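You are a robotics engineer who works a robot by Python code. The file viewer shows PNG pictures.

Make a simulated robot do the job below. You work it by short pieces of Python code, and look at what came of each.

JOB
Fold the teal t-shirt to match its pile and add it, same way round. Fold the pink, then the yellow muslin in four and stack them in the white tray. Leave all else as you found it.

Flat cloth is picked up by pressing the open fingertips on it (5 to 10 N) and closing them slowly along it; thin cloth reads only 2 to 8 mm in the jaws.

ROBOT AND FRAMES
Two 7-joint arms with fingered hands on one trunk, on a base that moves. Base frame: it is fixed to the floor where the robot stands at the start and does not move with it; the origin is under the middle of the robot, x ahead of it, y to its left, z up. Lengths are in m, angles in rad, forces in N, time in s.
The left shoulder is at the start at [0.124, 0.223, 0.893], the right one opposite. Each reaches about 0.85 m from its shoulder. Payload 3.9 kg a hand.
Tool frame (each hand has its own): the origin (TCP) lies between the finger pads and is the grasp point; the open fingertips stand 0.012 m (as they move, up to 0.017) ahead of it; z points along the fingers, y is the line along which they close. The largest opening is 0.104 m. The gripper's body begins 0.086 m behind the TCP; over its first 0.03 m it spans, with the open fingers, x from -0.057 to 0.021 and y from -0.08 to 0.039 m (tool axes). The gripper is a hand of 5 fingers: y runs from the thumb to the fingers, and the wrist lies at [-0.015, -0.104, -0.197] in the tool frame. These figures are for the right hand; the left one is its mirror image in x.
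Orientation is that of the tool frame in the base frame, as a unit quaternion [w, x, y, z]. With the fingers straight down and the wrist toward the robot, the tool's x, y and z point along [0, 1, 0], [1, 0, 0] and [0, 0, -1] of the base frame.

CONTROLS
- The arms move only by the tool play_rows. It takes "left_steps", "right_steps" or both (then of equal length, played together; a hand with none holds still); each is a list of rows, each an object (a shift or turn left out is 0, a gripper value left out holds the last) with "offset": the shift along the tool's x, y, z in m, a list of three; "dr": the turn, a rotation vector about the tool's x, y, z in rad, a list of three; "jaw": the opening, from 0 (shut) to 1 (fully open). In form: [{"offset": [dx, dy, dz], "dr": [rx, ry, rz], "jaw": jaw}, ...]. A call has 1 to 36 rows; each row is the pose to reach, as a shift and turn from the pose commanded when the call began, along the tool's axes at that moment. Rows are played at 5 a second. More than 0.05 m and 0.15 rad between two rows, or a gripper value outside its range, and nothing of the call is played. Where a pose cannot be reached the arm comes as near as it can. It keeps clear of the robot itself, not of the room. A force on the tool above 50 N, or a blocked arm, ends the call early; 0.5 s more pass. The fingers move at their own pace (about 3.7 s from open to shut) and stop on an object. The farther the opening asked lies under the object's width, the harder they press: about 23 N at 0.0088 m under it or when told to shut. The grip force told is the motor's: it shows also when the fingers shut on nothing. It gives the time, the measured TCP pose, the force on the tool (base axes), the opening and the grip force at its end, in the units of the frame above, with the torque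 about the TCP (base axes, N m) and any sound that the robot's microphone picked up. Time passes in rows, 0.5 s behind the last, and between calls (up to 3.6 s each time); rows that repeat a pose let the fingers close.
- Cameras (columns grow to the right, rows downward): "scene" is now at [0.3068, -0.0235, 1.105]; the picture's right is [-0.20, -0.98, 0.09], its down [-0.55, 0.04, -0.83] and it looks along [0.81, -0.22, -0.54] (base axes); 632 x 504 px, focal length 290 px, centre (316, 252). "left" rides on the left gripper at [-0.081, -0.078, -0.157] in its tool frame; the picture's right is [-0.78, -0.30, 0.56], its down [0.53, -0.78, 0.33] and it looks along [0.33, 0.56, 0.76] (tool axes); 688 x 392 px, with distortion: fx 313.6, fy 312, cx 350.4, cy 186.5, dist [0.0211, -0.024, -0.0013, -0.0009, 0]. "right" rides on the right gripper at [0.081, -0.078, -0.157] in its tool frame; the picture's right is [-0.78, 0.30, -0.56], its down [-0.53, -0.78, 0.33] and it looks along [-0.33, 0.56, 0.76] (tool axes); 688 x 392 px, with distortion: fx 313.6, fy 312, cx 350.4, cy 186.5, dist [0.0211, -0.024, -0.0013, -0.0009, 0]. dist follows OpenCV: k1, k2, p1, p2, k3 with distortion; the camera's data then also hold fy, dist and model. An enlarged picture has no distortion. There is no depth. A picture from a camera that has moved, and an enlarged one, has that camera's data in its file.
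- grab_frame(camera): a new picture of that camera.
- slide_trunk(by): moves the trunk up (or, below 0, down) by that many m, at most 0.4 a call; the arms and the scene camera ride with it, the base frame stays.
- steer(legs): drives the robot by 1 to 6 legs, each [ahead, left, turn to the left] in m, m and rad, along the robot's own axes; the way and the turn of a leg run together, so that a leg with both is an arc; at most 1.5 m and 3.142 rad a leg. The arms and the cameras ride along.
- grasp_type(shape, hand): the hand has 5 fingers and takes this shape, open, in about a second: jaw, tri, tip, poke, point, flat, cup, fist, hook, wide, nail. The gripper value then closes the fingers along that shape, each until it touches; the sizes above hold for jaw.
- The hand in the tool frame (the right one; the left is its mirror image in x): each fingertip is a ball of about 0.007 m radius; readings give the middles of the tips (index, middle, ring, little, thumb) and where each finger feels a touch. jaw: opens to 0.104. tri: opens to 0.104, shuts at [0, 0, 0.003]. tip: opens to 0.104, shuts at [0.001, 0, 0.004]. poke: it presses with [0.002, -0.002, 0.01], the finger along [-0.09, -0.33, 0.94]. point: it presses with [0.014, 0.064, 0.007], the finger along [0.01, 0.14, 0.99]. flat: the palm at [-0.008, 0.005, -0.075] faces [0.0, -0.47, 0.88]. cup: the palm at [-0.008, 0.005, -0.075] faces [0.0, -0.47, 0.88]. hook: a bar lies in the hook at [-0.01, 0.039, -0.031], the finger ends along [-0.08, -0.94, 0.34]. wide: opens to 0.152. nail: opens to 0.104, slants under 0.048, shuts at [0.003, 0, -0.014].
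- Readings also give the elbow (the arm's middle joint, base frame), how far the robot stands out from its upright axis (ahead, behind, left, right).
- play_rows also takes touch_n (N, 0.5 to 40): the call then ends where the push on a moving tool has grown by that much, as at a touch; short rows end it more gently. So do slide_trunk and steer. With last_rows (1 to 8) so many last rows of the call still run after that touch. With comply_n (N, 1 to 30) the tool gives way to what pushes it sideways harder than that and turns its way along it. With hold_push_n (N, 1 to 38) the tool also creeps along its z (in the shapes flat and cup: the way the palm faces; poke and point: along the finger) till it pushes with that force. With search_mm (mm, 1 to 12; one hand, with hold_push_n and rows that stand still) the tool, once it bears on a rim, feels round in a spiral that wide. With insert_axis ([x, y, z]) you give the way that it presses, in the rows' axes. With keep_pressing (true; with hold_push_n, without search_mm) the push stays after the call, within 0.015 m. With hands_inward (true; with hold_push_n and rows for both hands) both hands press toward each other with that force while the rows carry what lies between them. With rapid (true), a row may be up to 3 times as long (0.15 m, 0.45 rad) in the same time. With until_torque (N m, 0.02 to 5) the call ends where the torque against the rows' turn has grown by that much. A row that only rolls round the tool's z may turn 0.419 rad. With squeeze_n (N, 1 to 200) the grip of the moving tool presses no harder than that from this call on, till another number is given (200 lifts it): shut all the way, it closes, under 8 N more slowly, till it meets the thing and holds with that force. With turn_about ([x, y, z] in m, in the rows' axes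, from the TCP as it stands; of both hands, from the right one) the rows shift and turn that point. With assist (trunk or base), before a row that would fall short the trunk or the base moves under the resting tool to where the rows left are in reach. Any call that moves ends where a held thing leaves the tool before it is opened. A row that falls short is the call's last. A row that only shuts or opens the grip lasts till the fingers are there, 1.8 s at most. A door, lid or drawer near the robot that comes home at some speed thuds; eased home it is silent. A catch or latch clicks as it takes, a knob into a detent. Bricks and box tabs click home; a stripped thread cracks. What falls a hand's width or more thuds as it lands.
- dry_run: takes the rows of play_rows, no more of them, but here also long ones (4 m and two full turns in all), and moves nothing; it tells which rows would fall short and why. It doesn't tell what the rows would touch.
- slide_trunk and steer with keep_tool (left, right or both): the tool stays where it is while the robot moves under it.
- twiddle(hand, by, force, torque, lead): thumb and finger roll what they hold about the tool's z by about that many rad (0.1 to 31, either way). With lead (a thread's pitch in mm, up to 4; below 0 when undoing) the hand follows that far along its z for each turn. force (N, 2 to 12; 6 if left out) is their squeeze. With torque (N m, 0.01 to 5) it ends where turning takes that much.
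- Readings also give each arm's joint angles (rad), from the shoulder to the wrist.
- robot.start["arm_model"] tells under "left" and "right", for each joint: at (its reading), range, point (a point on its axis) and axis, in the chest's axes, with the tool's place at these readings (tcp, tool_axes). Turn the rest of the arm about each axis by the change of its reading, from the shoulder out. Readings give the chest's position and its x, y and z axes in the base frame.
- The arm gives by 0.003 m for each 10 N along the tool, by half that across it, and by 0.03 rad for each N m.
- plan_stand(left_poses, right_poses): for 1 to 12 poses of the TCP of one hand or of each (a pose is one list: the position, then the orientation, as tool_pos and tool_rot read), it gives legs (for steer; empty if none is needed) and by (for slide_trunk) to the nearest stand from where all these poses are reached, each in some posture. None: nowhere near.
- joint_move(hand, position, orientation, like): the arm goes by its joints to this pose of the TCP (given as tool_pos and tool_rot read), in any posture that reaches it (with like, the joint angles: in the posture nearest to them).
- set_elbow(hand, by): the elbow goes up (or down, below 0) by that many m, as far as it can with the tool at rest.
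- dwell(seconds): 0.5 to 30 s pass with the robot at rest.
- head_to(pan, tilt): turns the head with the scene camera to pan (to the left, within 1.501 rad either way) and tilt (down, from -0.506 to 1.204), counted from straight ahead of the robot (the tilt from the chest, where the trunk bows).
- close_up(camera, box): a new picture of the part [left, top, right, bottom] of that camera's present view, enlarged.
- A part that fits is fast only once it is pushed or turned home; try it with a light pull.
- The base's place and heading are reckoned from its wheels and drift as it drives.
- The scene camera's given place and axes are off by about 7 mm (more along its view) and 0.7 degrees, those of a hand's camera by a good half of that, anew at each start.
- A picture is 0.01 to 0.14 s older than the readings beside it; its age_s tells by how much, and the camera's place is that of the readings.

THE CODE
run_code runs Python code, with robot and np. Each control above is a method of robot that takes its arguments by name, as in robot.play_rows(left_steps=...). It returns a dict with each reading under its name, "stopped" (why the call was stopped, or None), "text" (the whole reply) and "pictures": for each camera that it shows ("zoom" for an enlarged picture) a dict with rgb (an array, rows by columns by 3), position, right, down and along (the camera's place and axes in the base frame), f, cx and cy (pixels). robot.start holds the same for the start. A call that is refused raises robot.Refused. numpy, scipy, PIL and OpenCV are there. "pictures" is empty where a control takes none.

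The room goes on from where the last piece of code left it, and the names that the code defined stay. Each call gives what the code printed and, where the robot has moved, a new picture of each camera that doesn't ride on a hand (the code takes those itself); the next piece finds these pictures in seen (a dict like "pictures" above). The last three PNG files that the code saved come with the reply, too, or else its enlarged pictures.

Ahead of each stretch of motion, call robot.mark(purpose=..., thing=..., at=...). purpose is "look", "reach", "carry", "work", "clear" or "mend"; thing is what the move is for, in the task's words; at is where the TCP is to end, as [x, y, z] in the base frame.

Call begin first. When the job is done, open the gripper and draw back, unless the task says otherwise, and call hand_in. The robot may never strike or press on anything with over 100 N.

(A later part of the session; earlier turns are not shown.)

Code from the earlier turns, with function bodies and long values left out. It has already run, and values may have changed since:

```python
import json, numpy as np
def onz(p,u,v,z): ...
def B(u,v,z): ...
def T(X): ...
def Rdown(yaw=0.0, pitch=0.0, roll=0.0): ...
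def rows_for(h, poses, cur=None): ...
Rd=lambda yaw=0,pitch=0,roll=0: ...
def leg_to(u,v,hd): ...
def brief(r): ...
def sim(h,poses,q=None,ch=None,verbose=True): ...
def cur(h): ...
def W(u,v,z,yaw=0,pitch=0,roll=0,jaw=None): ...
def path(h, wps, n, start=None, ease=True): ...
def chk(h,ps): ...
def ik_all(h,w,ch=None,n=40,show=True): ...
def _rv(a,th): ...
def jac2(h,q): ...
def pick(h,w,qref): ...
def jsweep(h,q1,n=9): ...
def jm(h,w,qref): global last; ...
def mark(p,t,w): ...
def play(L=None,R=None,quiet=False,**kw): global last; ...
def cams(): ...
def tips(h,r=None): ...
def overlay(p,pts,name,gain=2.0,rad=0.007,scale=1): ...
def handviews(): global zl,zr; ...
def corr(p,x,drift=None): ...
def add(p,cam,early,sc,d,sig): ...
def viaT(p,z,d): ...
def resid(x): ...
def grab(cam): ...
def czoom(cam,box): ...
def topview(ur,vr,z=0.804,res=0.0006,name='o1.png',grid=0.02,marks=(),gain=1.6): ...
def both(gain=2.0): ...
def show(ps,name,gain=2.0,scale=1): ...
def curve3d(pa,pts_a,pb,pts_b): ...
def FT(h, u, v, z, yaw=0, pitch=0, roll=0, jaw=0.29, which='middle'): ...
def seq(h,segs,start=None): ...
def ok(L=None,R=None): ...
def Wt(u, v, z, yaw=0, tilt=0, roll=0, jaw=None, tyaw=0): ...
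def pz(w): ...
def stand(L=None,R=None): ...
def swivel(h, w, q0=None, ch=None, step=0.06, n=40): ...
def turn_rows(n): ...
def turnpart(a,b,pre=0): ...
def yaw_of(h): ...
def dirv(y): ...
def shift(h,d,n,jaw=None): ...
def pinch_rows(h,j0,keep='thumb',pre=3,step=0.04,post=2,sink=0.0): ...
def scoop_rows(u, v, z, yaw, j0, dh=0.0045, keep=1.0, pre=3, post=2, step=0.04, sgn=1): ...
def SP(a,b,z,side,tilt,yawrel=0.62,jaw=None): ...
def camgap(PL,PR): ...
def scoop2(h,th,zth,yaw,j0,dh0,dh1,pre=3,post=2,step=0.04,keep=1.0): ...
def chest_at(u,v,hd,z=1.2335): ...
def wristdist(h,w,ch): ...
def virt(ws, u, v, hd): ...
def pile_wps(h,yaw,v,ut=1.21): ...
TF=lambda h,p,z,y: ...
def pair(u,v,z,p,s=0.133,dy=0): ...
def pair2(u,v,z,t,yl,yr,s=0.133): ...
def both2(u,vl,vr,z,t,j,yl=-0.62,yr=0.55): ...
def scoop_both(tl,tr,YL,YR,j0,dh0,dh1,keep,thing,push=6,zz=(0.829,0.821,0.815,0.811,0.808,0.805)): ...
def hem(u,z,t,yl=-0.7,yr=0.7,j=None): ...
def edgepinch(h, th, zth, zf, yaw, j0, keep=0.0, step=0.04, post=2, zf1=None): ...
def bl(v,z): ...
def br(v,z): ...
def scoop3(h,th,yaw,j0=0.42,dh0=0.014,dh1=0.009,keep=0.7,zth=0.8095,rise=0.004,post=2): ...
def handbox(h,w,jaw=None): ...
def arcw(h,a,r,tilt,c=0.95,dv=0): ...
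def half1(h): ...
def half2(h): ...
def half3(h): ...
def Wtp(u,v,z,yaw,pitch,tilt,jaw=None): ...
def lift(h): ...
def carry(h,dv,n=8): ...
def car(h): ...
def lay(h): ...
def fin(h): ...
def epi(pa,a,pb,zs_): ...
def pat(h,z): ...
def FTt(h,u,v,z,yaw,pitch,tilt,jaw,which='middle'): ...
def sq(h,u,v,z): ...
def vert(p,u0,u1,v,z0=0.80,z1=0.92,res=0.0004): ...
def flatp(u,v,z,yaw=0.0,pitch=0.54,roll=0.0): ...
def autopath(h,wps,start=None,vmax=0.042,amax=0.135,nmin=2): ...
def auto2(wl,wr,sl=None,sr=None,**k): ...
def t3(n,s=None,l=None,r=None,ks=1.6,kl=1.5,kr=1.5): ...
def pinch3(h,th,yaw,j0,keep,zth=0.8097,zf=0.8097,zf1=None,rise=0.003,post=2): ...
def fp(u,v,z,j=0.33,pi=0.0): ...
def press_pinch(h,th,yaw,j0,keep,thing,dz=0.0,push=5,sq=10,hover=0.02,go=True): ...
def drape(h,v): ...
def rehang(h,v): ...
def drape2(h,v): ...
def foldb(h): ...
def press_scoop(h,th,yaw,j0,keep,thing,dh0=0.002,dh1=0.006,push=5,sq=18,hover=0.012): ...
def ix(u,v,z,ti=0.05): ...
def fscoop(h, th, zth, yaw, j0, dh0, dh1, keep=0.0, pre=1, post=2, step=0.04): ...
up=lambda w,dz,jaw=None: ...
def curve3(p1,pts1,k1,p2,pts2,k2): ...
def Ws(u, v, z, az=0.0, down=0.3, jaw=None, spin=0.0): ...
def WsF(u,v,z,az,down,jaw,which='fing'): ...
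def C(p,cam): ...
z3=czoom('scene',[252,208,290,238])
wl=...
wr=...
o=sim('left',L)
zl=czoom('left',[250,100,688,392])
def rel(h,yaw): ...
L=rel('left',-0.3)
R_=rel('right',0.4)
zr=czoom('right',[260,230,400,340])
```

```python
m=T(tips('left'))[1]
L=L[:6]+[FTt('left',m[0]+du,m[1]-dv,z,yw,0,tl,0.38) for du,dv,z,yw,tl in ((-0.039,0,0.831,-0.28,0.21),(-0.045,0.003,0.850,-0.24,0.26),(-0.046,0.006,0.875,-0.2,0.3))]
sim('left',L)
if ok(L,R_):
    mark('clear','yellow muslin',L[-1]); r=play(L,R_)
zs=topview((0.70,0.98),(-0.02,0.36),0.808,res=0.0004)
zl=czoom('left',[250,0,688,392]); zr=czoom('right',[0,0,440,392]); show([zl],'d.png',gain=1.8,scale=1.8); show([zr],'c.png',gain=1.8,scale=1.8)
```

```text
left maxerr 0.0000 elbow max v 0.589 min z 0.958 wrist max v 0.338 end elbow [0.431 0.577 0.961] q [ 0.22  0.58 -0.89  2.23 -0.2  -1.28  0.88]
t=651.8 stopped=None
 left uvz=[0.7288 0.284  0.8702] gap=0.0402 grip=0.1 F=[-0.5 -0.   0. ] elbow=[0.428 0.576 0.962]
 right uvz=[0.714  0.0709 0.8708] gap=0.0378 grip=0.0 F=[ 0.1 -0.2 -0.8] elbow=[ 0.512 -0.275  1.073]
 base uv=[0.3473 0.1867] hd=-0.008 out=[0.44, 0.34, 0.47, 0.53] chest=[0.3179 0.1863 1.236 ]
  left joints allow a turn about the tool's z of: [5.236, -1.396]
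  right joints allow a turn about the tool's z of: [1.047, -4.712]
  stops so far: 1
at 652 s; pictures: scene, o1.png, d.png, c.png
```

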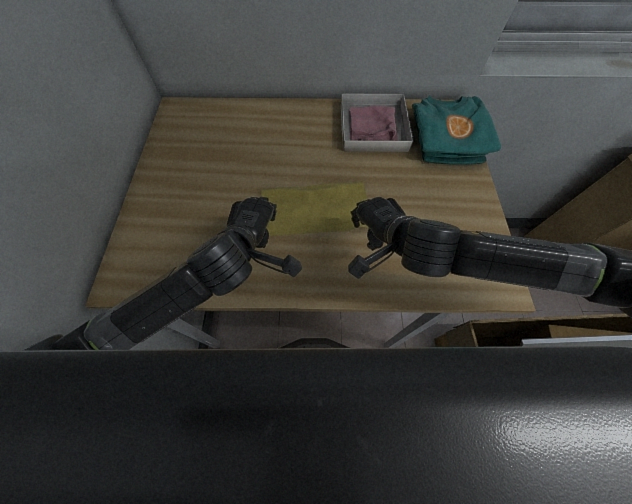

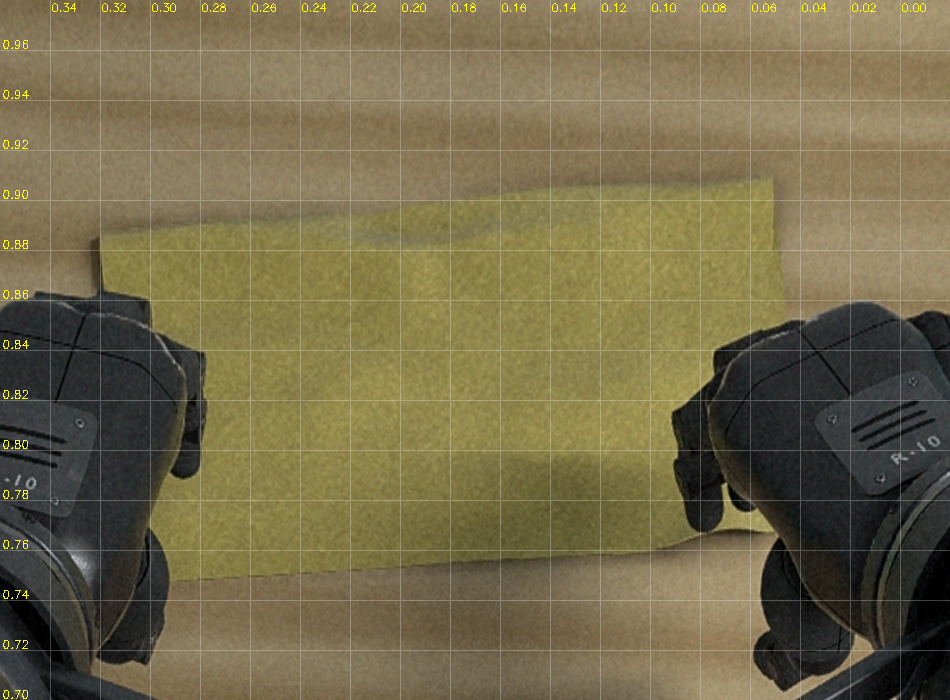

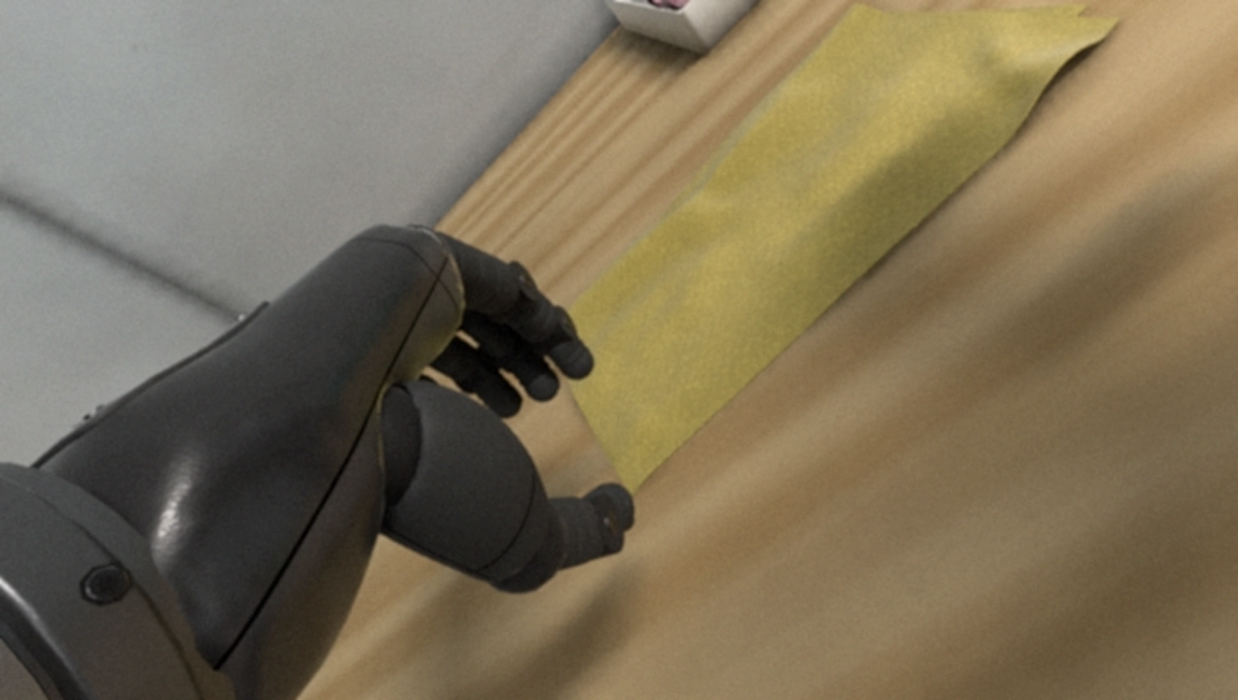

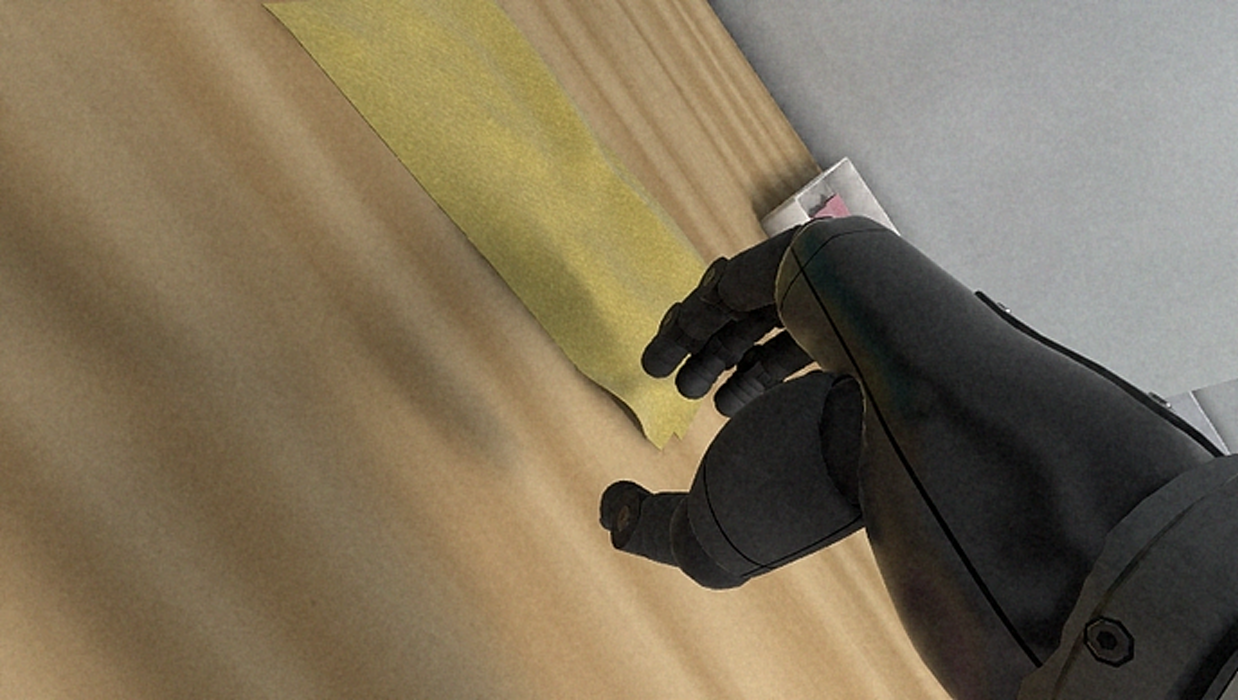

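```python
k=dict(ks=1,kl=1.8,kr=1.8)
print(T(onz(zr,264/1.8,3/1.8,0.805)),T(onz(zr,661/1.8,448/1.8,0.805)),T(onz(zr,680/1.8,439/1.8,0.804)))
print(T(onz(zl,1118/1.8,19/1.8,0.805)),T(onz(zl,1085/1.8,7/1.8,0.804)),T(onz(zl,857/1.8,3/1.8,0.812)))
yaw=1.655; c0=np.array([0.826,0.1785]); j0=0.62; th=c0-dirv(yaw)*(0.015+0.104*j0)/2
wh=lambda z: FT('right',th[0],th[1],z,yaw=yaw,pitch=np.arcsin(0.001/(0.015+0.104*j0)),jaw=j0,which='thumb')
wr=[(B(0.80,0.15,0.875),Rdown(1.35,0,0),j0),wh(0.838),wh(0.818)]
for wl in (Wtp(0.735,0.33,0.885,-0.25,0,0.4,0.38),Wtp(0.75,0.335,0.89,-0.4,0,0.45,0.38),Wtp(0.74,0.325,0.885,-0.35,0,0.5,0.38)):
    L,R_=auto2([wl],wr); print(len(L),camgap(L,R_).min(1)); sim('left',L)
o=sim('right',R_); print(handbox('left',L[-1]).min(0),handbox('right',R_[-1]).max(0))
```

```text
[0.7433 0.3079 0.805 ] [0.7683 0.0414 0.805 ] [0.784  0.0357 0.804 ]
[0.7681 0.0461 0.805 ] [0.7853 0.0406 0.804 ] [0.8992 0.053  0.812 ]
15 [0.107 0.176]
left maxerr 0.0001 elbow max v 0.626 min z 0.962 wrist max v 0.370 end elbow [0.409 0.626 0.994] q [ 0.16  0.77 -0.82  2.29 -0.22 -1.1   0.91]
15 [0.107 0.174]
left maxerr 0.0001 elbow max v 0.644 min z 0.963 wrist max v 0.389 end elbow [0.419 0.644 1.014] q [ 0.21  0.84 -0.84  2.26 -0.15 -0.95  0.83]
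15 [0.107 0.17 ]
left maxerr 0.0002 elbow max v 0.632 min z 0.962 wrist max v 0.375 end elbow [0.405 0.632 0.999] q [ 0.14  0.79 -0.86  2.26 -0.33 -0.97  0.91]
right maxerr 0.0001 elbow max v -0.127 min z 1.078 wrist max v 0.074 end elbow [ 0.642 -0.127  1.108] q [ 1.16  0.34 -1.57  1.13  1.87 -0.9  -1.11]
[0.5643 0.2757 0.9326] [0.8896 0.2462 1.0172]
at 652 s; pictures: none, as the robot has not moved
```

```python
for wl in (Wtp(0.71,0.29,0.885,-0.1,0,0.35,0.38),Wtp(0.72,0.305,0.89,0.0,0,0.3,0.38),Wtp(0.73,0.31,0.88,0.05,0,0.3,0.38),Wtp(0.73,0.30,0.88,-0.1,0,0.3,0.38)):
    L,R_=auto2([wl],wr); print(len(L),camgap(L,R_).min(1)); sim('left',L); print(handbox('left',L[-1])[:8].max(0),handbox('left',L[-1])[:8].min(0))
print(handbox('right',R_[-1])[:8].min(0),handbox('right',R_[-1])[:8].max(0))
```

```text
15 [0.105 0.16 ]
left maxerr 0.0000 elbow max v 0.575 min z 0.954 wrist max v 0.319 end elbow [0.407 0.572 0.954] q [ 0.13  0.57 -0.88  2.31 -0.36 -1.34  0.95]
[0.7575 0.3545 1.0184] [0.6    0.2605 0.9315]
15 [0.105 0.166]
left maxerr 0.0000 elbow max v 0.575 min z 0.953 wrist max v 0.320 end elbow [0.415 0.568 0.953] q [ 0.16  0.55 -0.82  2.31 -0.29 -1.42  0.97]
[0.7647 0.363  1.0221] [0.6169 0.281  0.9352]
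15 [0.105 0.163]
left maxerr 0.0000 elbow max v 0.575 min z 0.951 wrist max v 0.320 end elbow [0.414 0.564 0.951] q [ 0.15  0.53 -0.81  2.26 -0.3  -1.4   1.01]
[0.7757 0.3707 1.0124] [0.6242 0.2826 0.9243]
15 [0.105 0.156]
left maxerr 0.0000 elbow max v 0.576 min z 0.960 wrist max v 0.325 end elbow [0.423 0.576 0.96 ] q [ 0.19  0.58 -0.84  2.26 -0.22 -1.33  0.92]
[0.7799 0.3645 1.0138] [0.625  0.2705 0.9244]
[0.7968 0.1076 0.8523] [0.8896 0.2462 0.9509]
at 652 s; pictures: none, as the robot has not moved
```

```python
wl=Wtp(0.725,0.31,0.885,0.0,0,0.3,0.38)
L,R_=auto2([wl],wr,amax=0.145)
if ok(L,R_):
    mark('reach','yellow muslin',wh(0.812)); play(L,R_)
    r=play(None,[wh(z) for z in(0.814,0.811,0.808,0.805,0.802)],touch_n=3.5); print(T(tips('right')))
zs=topview((0.70,0.98),(-0.02,0.36),0.808,res=0.0004); both(1.8)
```

```text
t=655.7 stopped=None
 left uvz=[0.725  0.3099 0.8846] gap=0.0402 grip=0.0 F=[-0.5  0.2  0.5] elbow=[0.416 0.573 0.957]
 right uvz=[0.8265 0.18   0.8209] gap=0.0644 grip=0.0 F=[ 0.  -0.2 -0.3] elbow=[ 0.643 -0.129  1.105]
 base uv=[0.3473 0.1867] hd=-0.008 out=[0.56, 0.33, 0.46, 0.38] chest=[0.3192 0.1873 1.2358]
  left joints allow a turn about the tool's z of: [5.411, -1.396]
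  right joints allow a turn about the tool's z of: [0.349, -0.873]
  stops so far: 1
t=657.1 stopped=stopped in row 5 (right hand): the force on the tool changed by as much as was asked; the commanded pose now lies on the row's line, as far along as the tool got
 left uvz=[0.725  0.3099 0.8846] gap=0.0402 grip=0.0 F=[-0.4  0.2  0.4] elbow=[0.416 0.573 0.957]
 right uvz=[0.826  0.179  0.8133] gap=0.0646 grip=0.1 F=[ 0.  -0.1  0.7] elbow=[ 0.641 -0.127  1.101]
 base uv=[0.3473 0.1867] hd=-0.008 out=[0.56, 0.33, 0.46, 0.38] chest=[0.3192 0.1873 1.2358]
  right joints allow a turn about the tool's z of: [0.349, -0.873]
  stops so far: 1
  stopped in row 5 (right hand): the force on the tool changed by as much as was asked; the commanded pose now lies on the row's line, as far along as the tool got
[[0.8163 0.2176 0.8102]
 [0.833  0.2193 0.8089]
 [0.8497 0.2196 0.8134]
 [0.8657 0.225  0.8251]
 [0.8296 0.1395 0.8097]]
at 657 s; pictures: scene, o1.png, b.png
```

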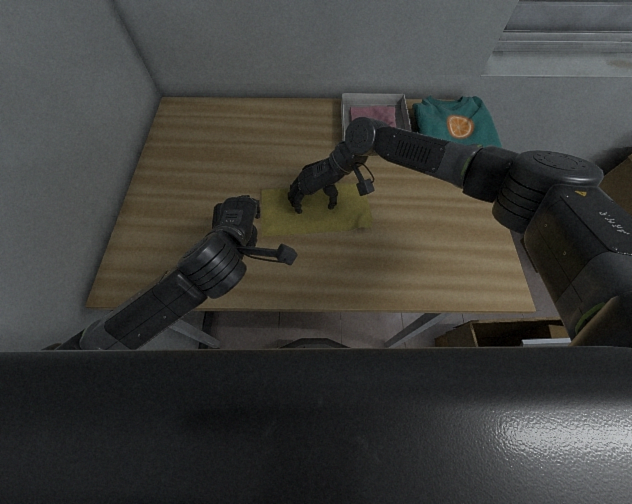

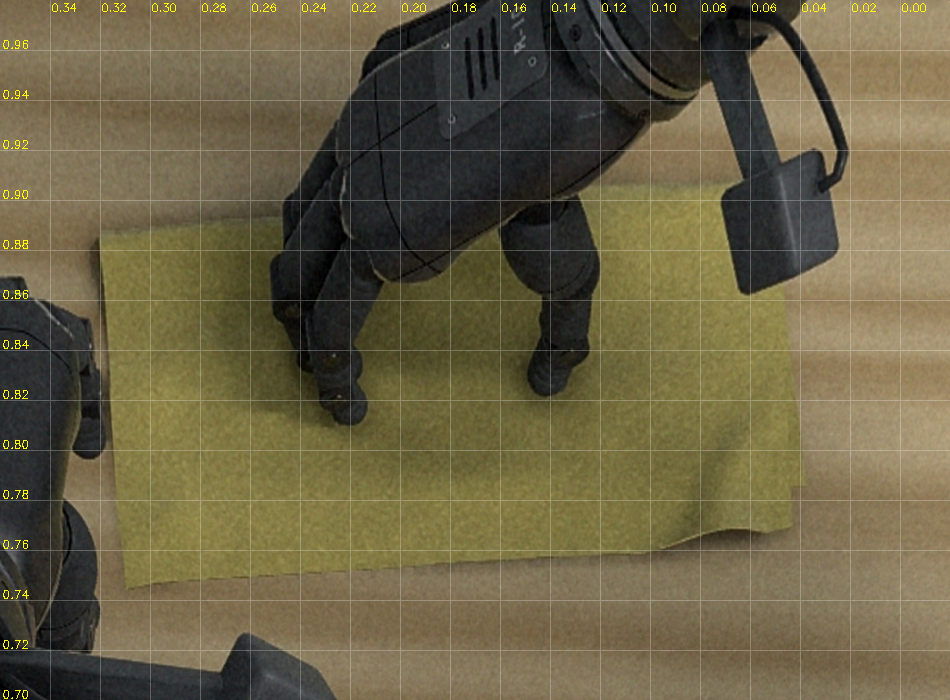

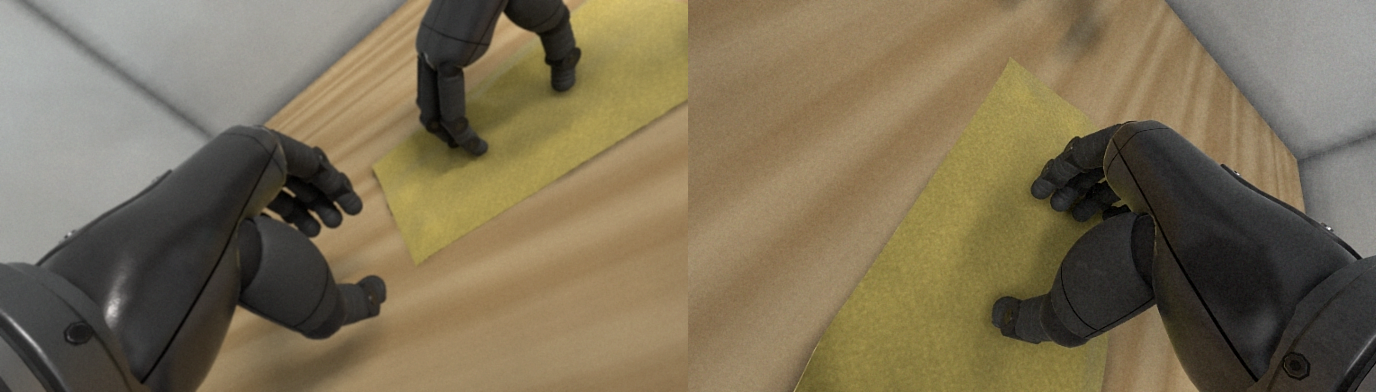

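```python
p,R0=cur('right')
js=[j0,j0]+list(np.arange(j0-0.035,0.19,-0.035))
S=[(p,R0,float(j)) for j in js]
mark('work','yellow muslin',S[-1]); r=play(None,S,hold_push_n=6,squeeze_n=14,keep_pressing=True); print(T(tips('right')))
zs=topview((0.70,0.98),(-0.02,0.36),0.808,res=0.0004)
zl=czoom('left',[360,0,688,260]); show([zl],'d.png',gain=1.8,scale=1.8); zr=czoom('right',[80,40,480,392]); show([zr],'c.png',gain=1.8,scale=1.5)
```

```text
t=661.8 stopped=None
 left uvz=[0.7244 0.31   0.8849] gap=0.0402 grip=0.0 F=[-0.5  0.1  0.5] elbow=[0.416 0.573 0.957]
 right uvz=[0.8254 0.1802 0.8117] gap=0.0170 grip=1.3 F=[-0.1  0.2  7.1] elbow=[ 0.64  -0.128  1.098]
 base uv=[0.3473 0.1867] hd=-0.008 out=[0.56, 0.34, 0.46, 0.38] chest=[0.3183 0.1874 1.2358]
  left_mean force: [-0.45, 0.26, 0.52]
  right_mean force: [-0.08, 0.25, 5.48]
  right_still pressing with: 6
  right joints allow a turn about the tool's z of: [0.349, -0.873]
  stops so far: 1
[[0.8183 0.1905 0.8085]
 [0.8354 0.1972 0.8093]
 [0.8517 0.1931 0.8111]
 [0.8673 0.1972 0.8246]
 [0.8257 0.1722 0.8105]]
at 662 s; pictures: scene, o1.png, d.png, c.png
```

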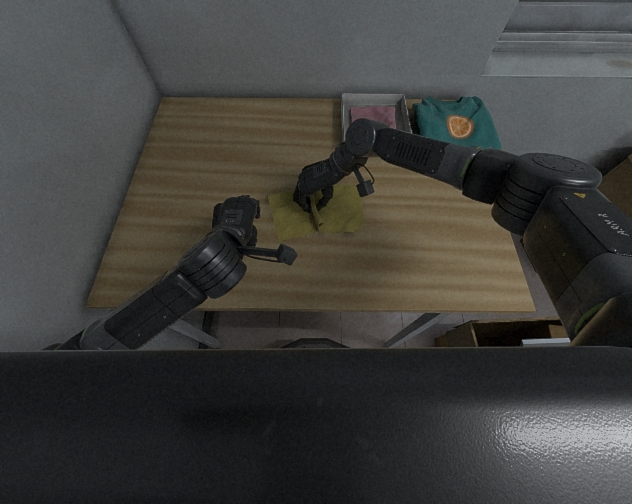

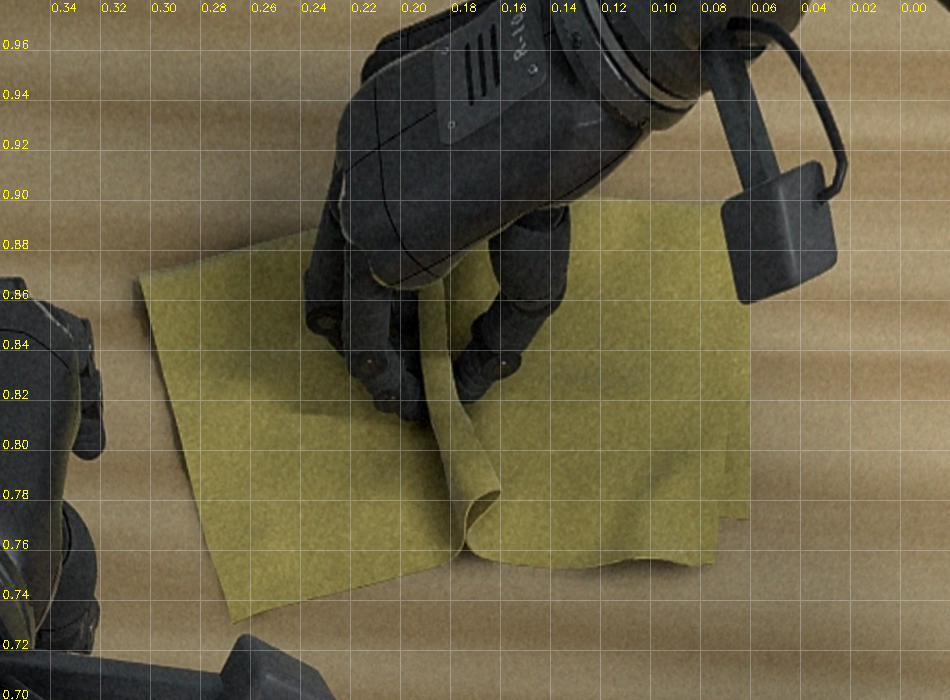

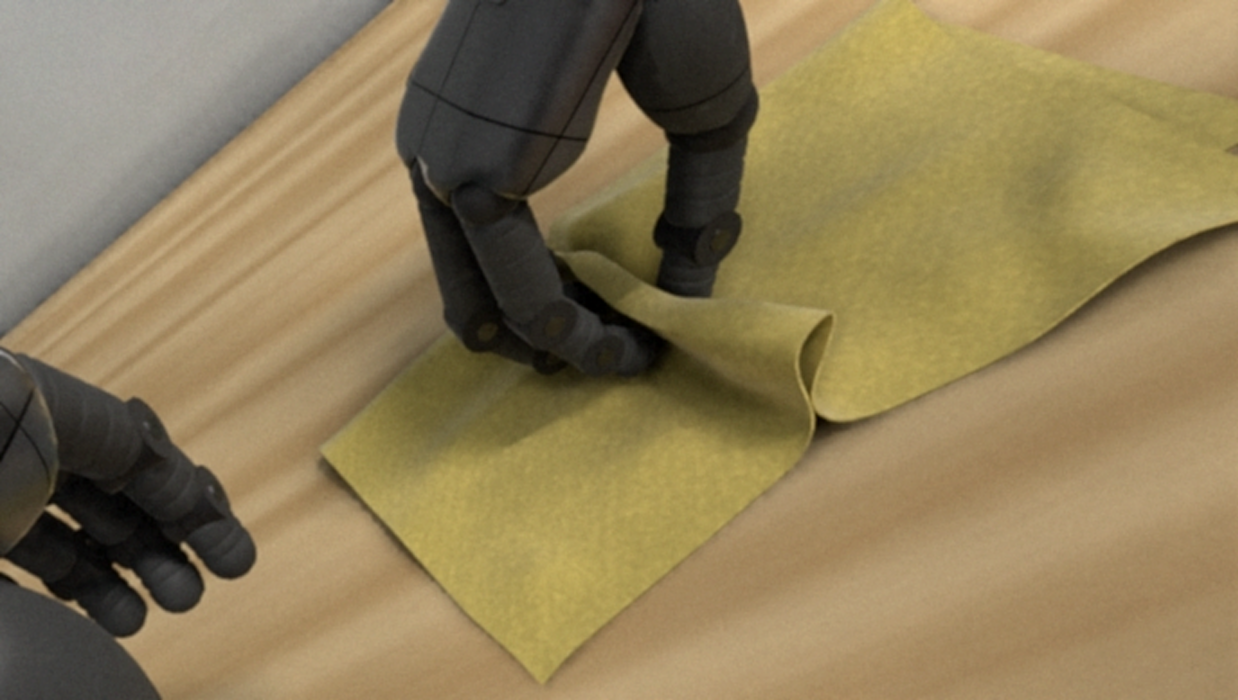

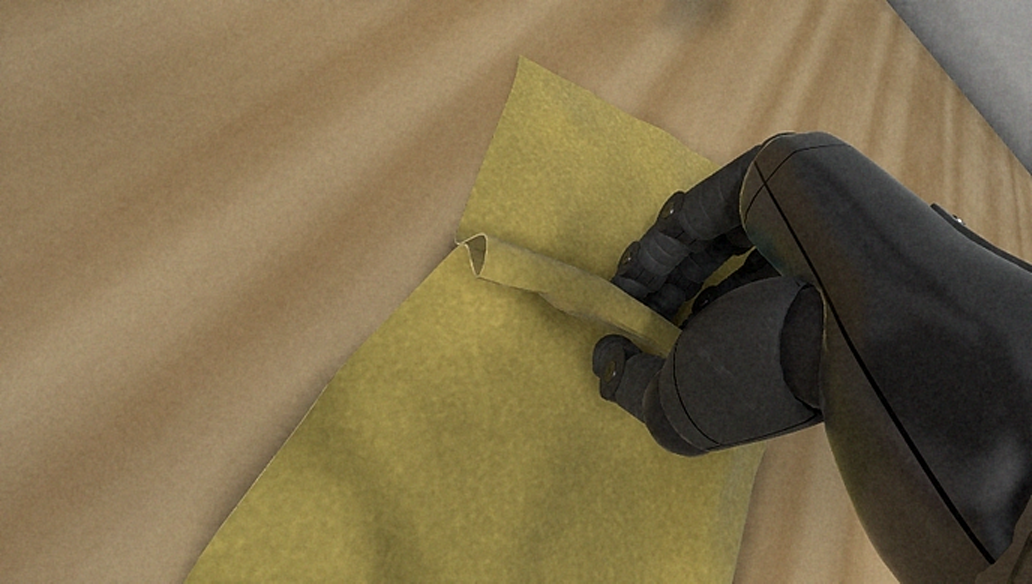

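```python
p,R0=cur('right')
S=[(p,R0,j) for j in (0.15,0.11,0.07,0,0,0,0)]
r=play(None,S,hold_push_n=5,squeeze_n=14); print(T(tips('right')))
zs=czoom('scene',[300,205,340,237]); show([zs],'a.png',gain=2.5,scale=1.4)
zl=czoom('left',[500,40,620,130]); show([zl],'d.png',gain=2.2,scale=1.5); zr=czoom('right',[240,150,380,260]); show([zr],'c.png',gain=2.2,scale=1.5)
```

```text
t=663.9 stopped=None
 left uvz=[0.7246 0.3099 0.8848] gap=0.0402 grip=0.1 F=[-0.6  0.2  0.5] elbow=[0.416 0.573 0.957]
 right uvz=[0.826  0.1797 0.812 ] gap=0.0080 grip=14.0 F=[ 0.7 -0.4  5.7] elbow=[ 0.64  -0.128  1.098]
 base uv=[0.3473 0.1867] hd=-0.008 out=[0.56, 0.33, 0.46, 0.38] chest=[0.3187 0.1873 1.2358]
  left_mean force: [-0.5, 0.28, 0.5]
  right_mean force: [0.03, -0.15, 5.3]
  right joints allow a turn about the tool's z of: [0.349, -0.873]
  stops so far: 1
[[0.8191 0.1878 0.8092]
 [0.8355 0.1898 0.8105]
 [0.8524 0.1888 0.8109]
 [0.8676 0.1905 0.8247]
 [0.826  0.175  0.8114]]
at 664 s; pictures: scene, a.png, d.png, c.png
```

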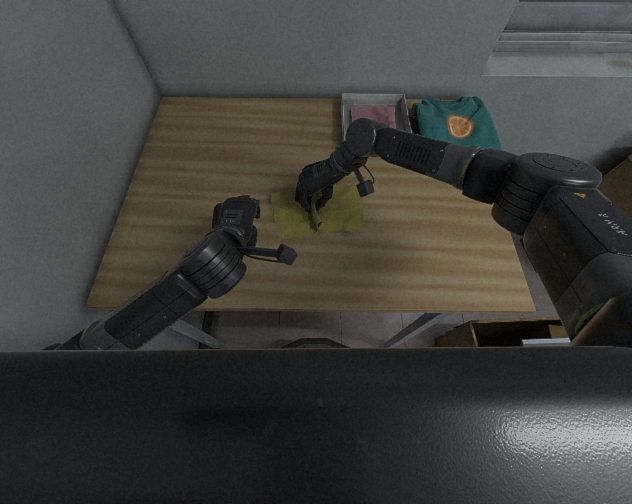

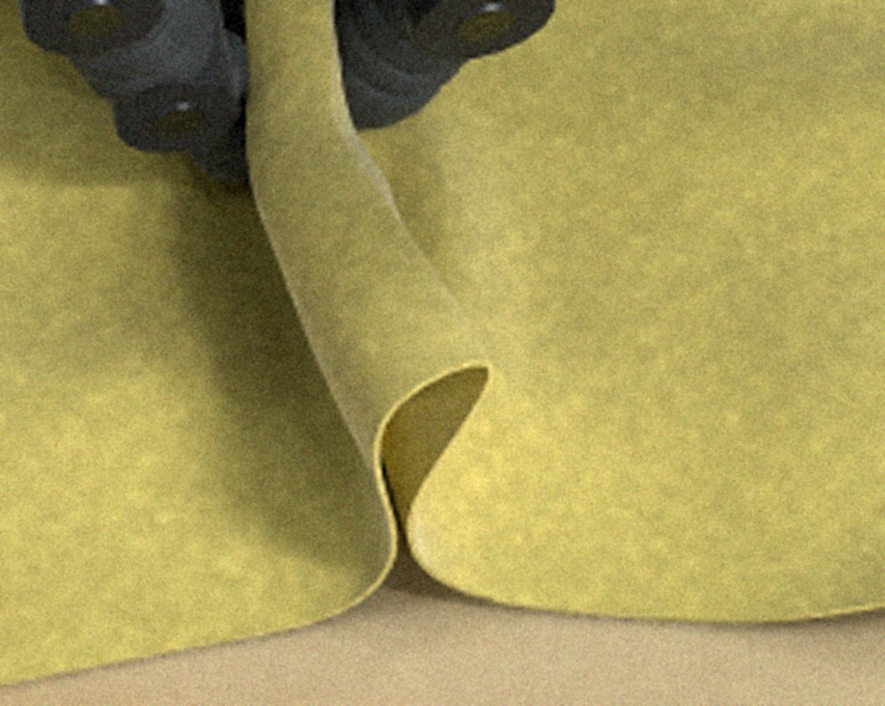

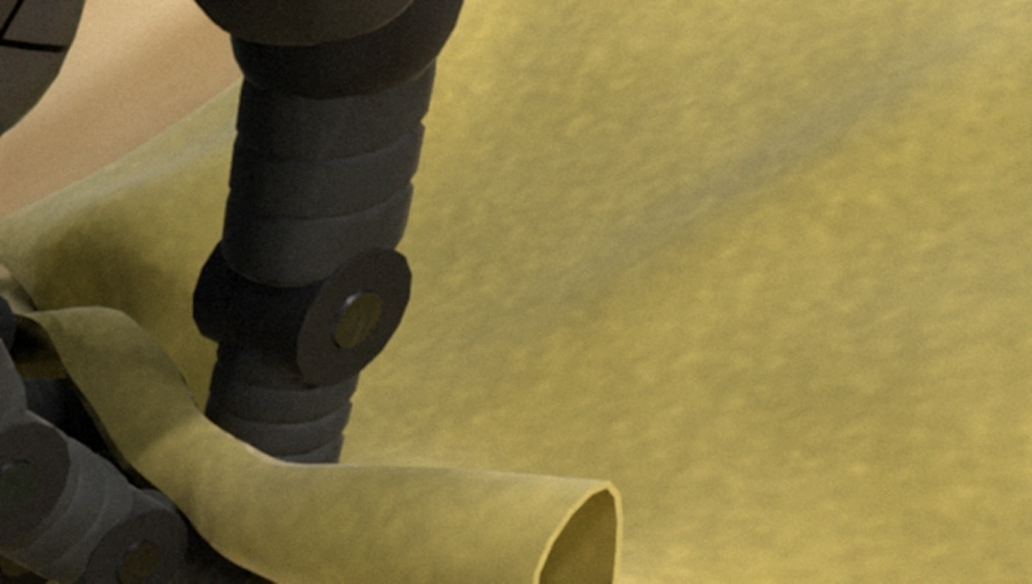

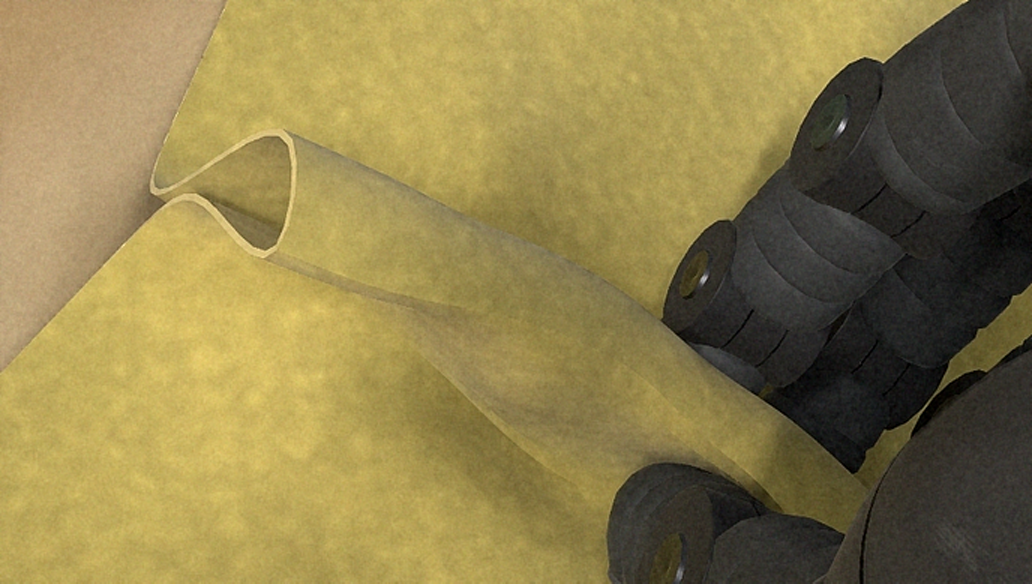

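```python
w=W(0.826,0.179,0.862,1.64,0,0,0)
P=autopath('right',[w],vmax=0.014); print(len(P))
mark('work','yellow muslin',w); r=play(None,P)
zs=czoom('scene',[262,175,372,245]); show([zs],'a.png',gain=2.3,scale=1.7)
zl=czoom('left',[380,0,688,240]); show([zl],'d.png',gain=1.8,scale=1.8)
```

```text
6
t=665.4 stopped=None
 left uvz=[0.7249 0.3098 0.8847] gap=0.0402 grip=0.0 F=[-0.5  0.1  0.5] elbow=[0.416 0.573 0.957]
 right uvz=[0.8254 0.1785 0.8593] gap=0.0062 grip=13.8 F=[-0.  -0.2 -0.4] elbow=[ 0.647 -0.141  1.123]
 base uv=[0.3473 0.1867] hd=-0.008 out=[0.56, 0.33, 0.46, 0.39] chest=[0.3191 0.1872 1.2358]
  right joints allow a turn about the tool's z of: [3.84, -1.047]
  stops so far: 1
at 666 s; pictures: scene, a.png, d.png
```

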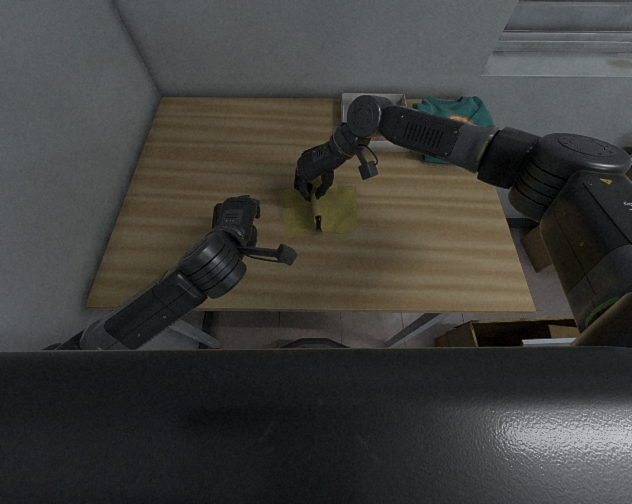

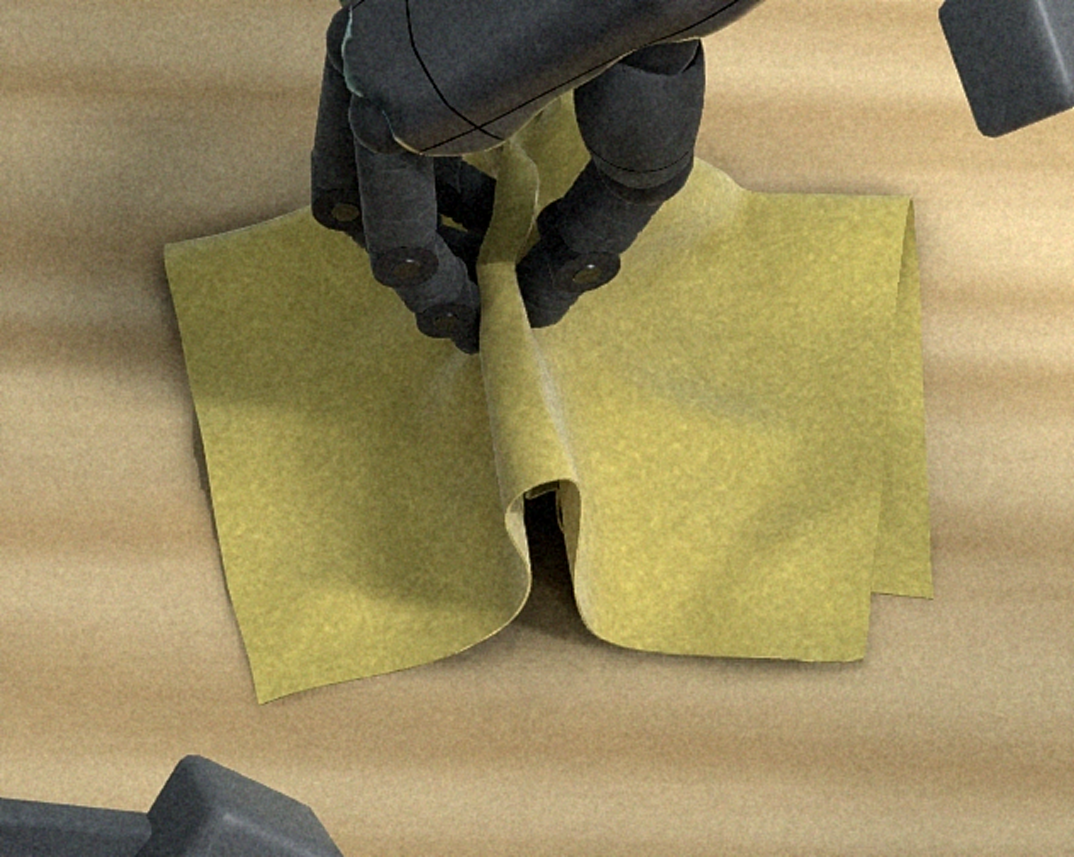

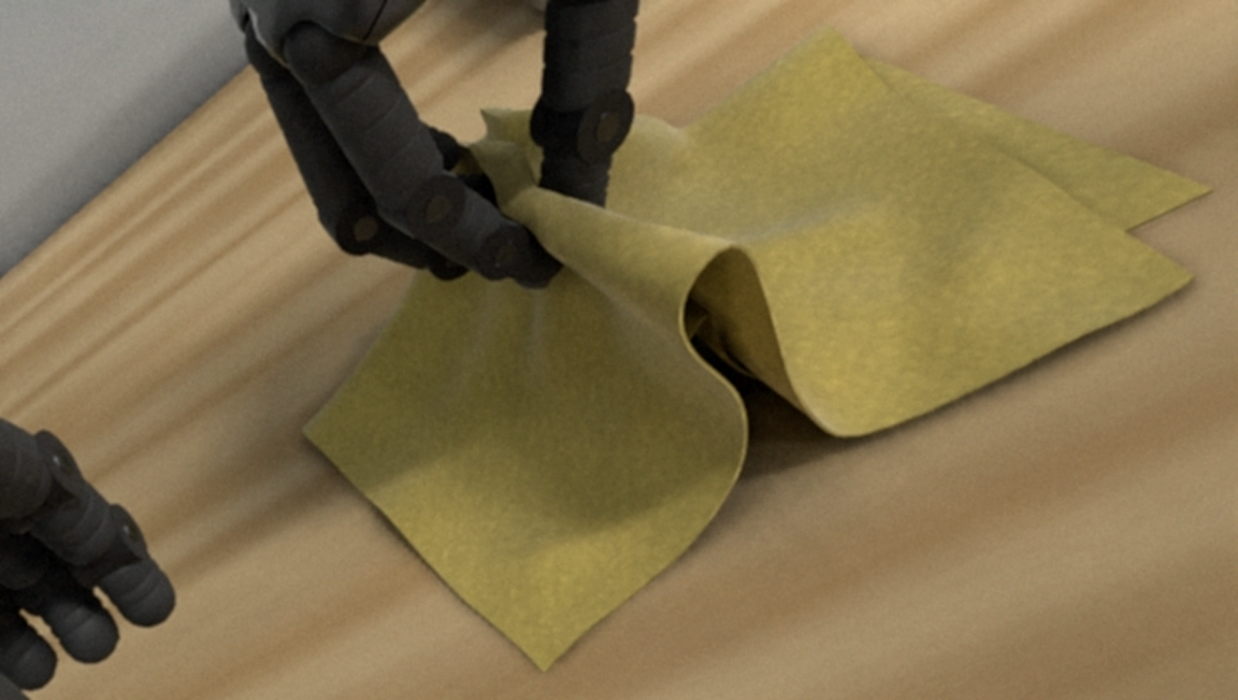

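```python
w=W(0.826,0.175,0.955,1.6,0,0,0)
P=autopath('right',[w],vmax=0.018); print(len(P))
mark('work','yellow muslin',w); r=play(None,P)
zs=czoom('scene',[262,145,372,240]); show([zs],'a.png',gain=2.3,scale=1.7)
zl=czoom('left',[380,0,688,240]); show([zl],'d.png',gain=1.8,scale=1.8); zr=czoom('right',[120,100,460,392]); show([zr],'c.png',gain=1.8,scale=1.5)
```

```text
8
t=667.5 stopped=None
 left uvz=[0.7249 0.3098 0.8847] gap=0.0402 grip=0.0 F=[-0.6  0.2  0.5] elbow=[0.416 0.573 0.957]
 right uvz=[0.8255 0.1753 0.9548] gap=0.0062 grip=13.9 F=[-0.1 -0.1 -1. ] elbow=[ 0.652 -0.164  1.172]
 base uv=[0.3473 0.1867] hd=-0.008 out=[0.55, 0.34, 0.46, 0.42] chest=[0.3192 0.1872 1.2352]
  right joints allow a turn about the tool's z of: [3.665, -2.094]
  stops so far: 1
at 669 s; pictures: scene, a.png, d.png, c.png
```

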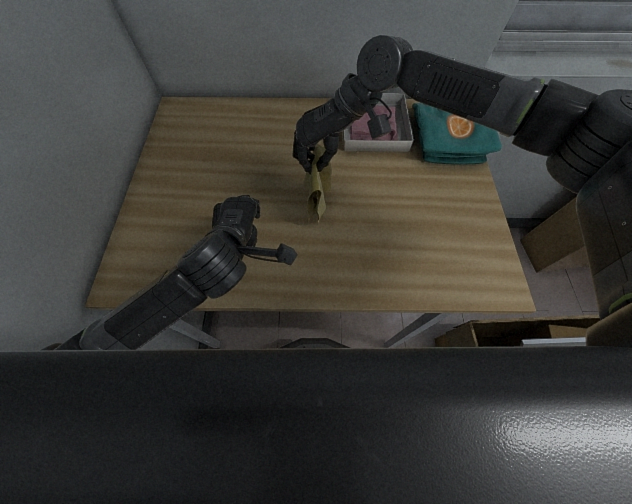

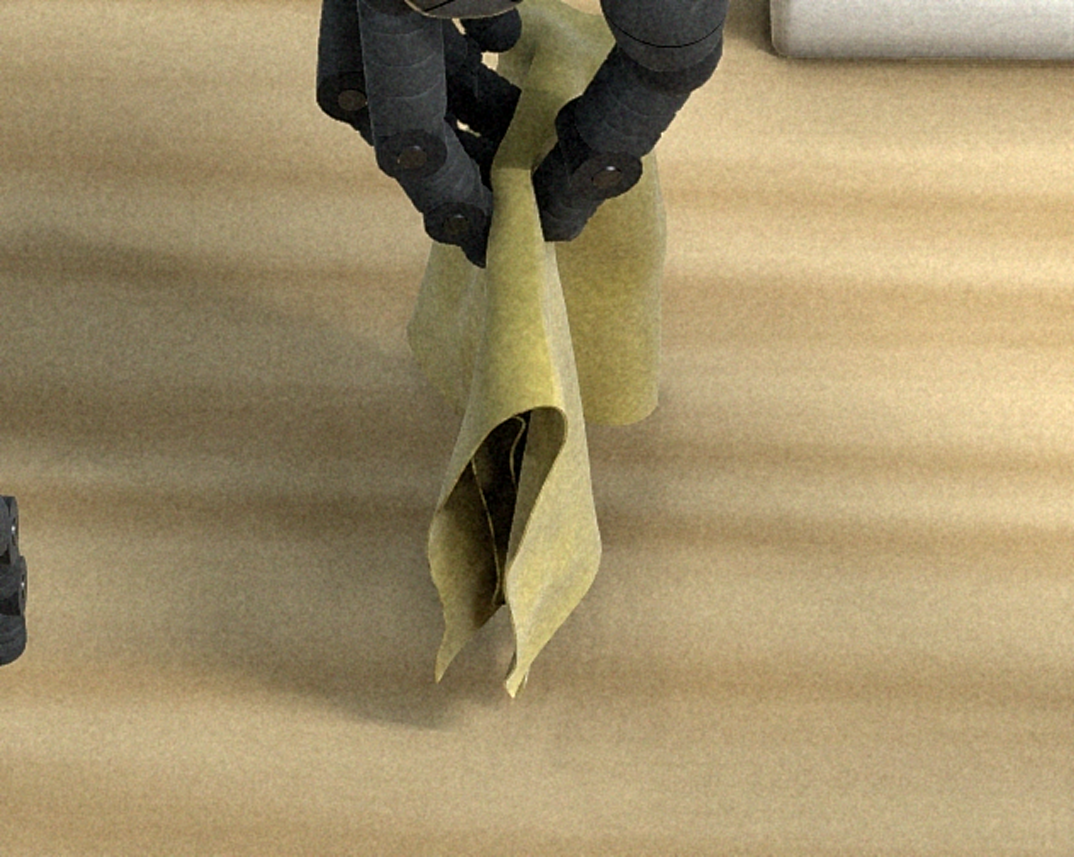

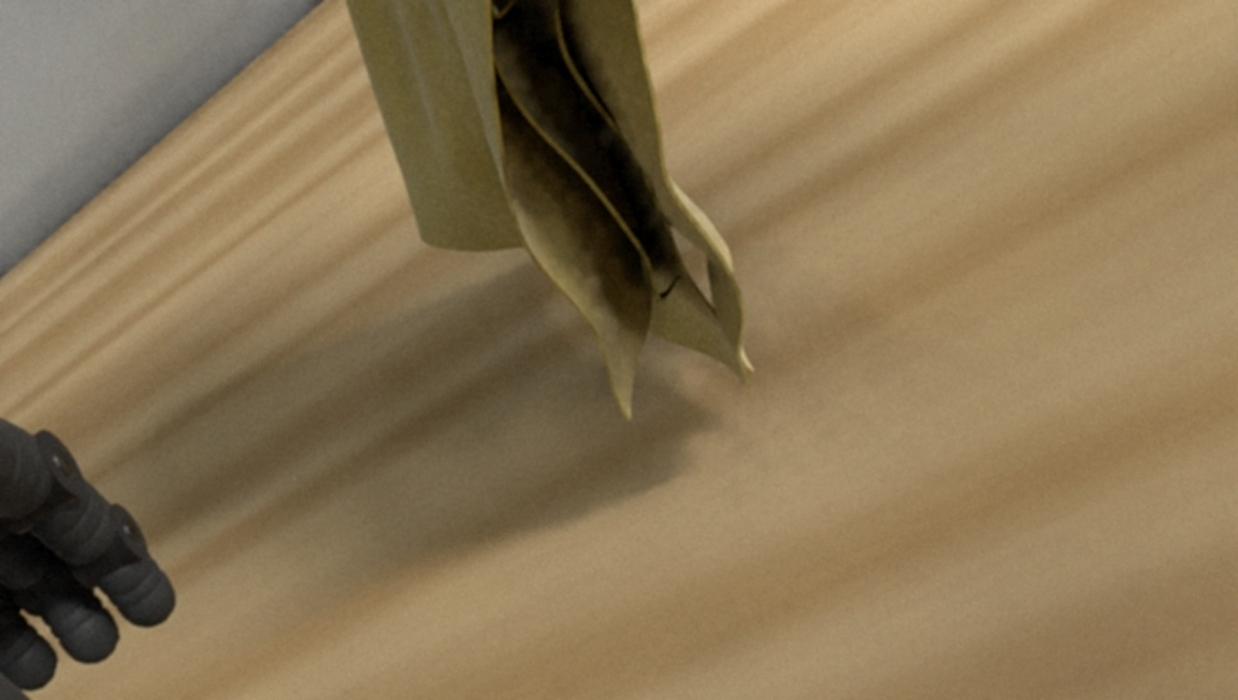

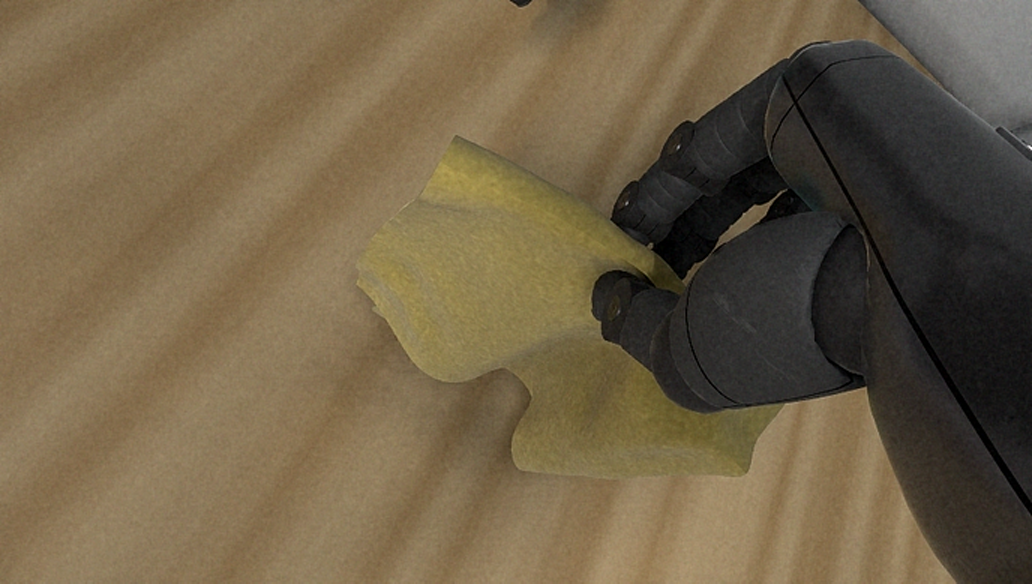

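```python
k=dict(ks=1.7,kl=1.8,kr=1.5)
t3('c1',s=(438,682),l=(630,419),**k); t3('c2',s=(512,697),l=(745,382),**k); t3('fold near',s=(540,407),r=(457,136),**k)
w=Wtp(0.750,0.010,0.975,0.0,-0.15,0,0)
P=autopath('right',[w],vmax=0.02,amax=0.14); print(len(P),camgap([cur('left')+(0,)]*len(P),P).min(1)); sim('right',P)
if ok(None,P):
    mark('carry','yellow muslin',w); r=play(None,P,quiet=True)
    mark('carry','yellow muslin',Wtp(0.952,0.010,0.975,0,-0.2,0,0)); r=robot.steer(legs=[leg_to(0.55,0.189,-0.005)]); last=r; brief(r)
zs=czoom('scene',[335,130,455,250]); zr=czoom('right',[180,0,480,360]); zl=czoom('left',[380,0,688,240])
show([zs],'a.png',gain=1.8,scale=1.6); show([zr],'c.png',gain=1.6,scale=2.0); show([zl],'d.png',gain=1.5,scale=1.6)
```

```text
c1 [0.7652 0.2    0.8418] [0.0034, 0.0034]
c2 [0.7552 0.1806 0.8469] [0.0051, 0.0051]
fold near [0.7581 0.1771 0.9669] [0.0002, 0.0002]
18 [0.195 0.185]
right maxerr 0.0002 elbow max v -0.169 min z 1.174 wrist max v 0.067 end elbow [ 0.566 -0.286  1.215] q [ 1.49  0.92 -1.64  2.18  0.96 -1.35  1.34]
t=676.2 stopped=None
 left uvz=[0.9275 0.3122 0.8847] gap=0.0402 grip=0.1 F=[-0.3  0.1  0.3] elbow=[0.618 0.576 0.958]
 right uvz=[0.9532 0.0133 0.9739] gap=0.0062 grip=14.0 F=[-0.1 -0.  -0.6] elbow=[ 0.771 -0.283  1.213]
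 base uv=[0.5485 0.1902] hd=-0.002 out=[0.46, 0.33, 0.46, 0.54] chest=[0.5216 0.1892 1.2361]
  stops so far: 1
at 677 s; pictures: scene, a.png, c.png, d.png
```

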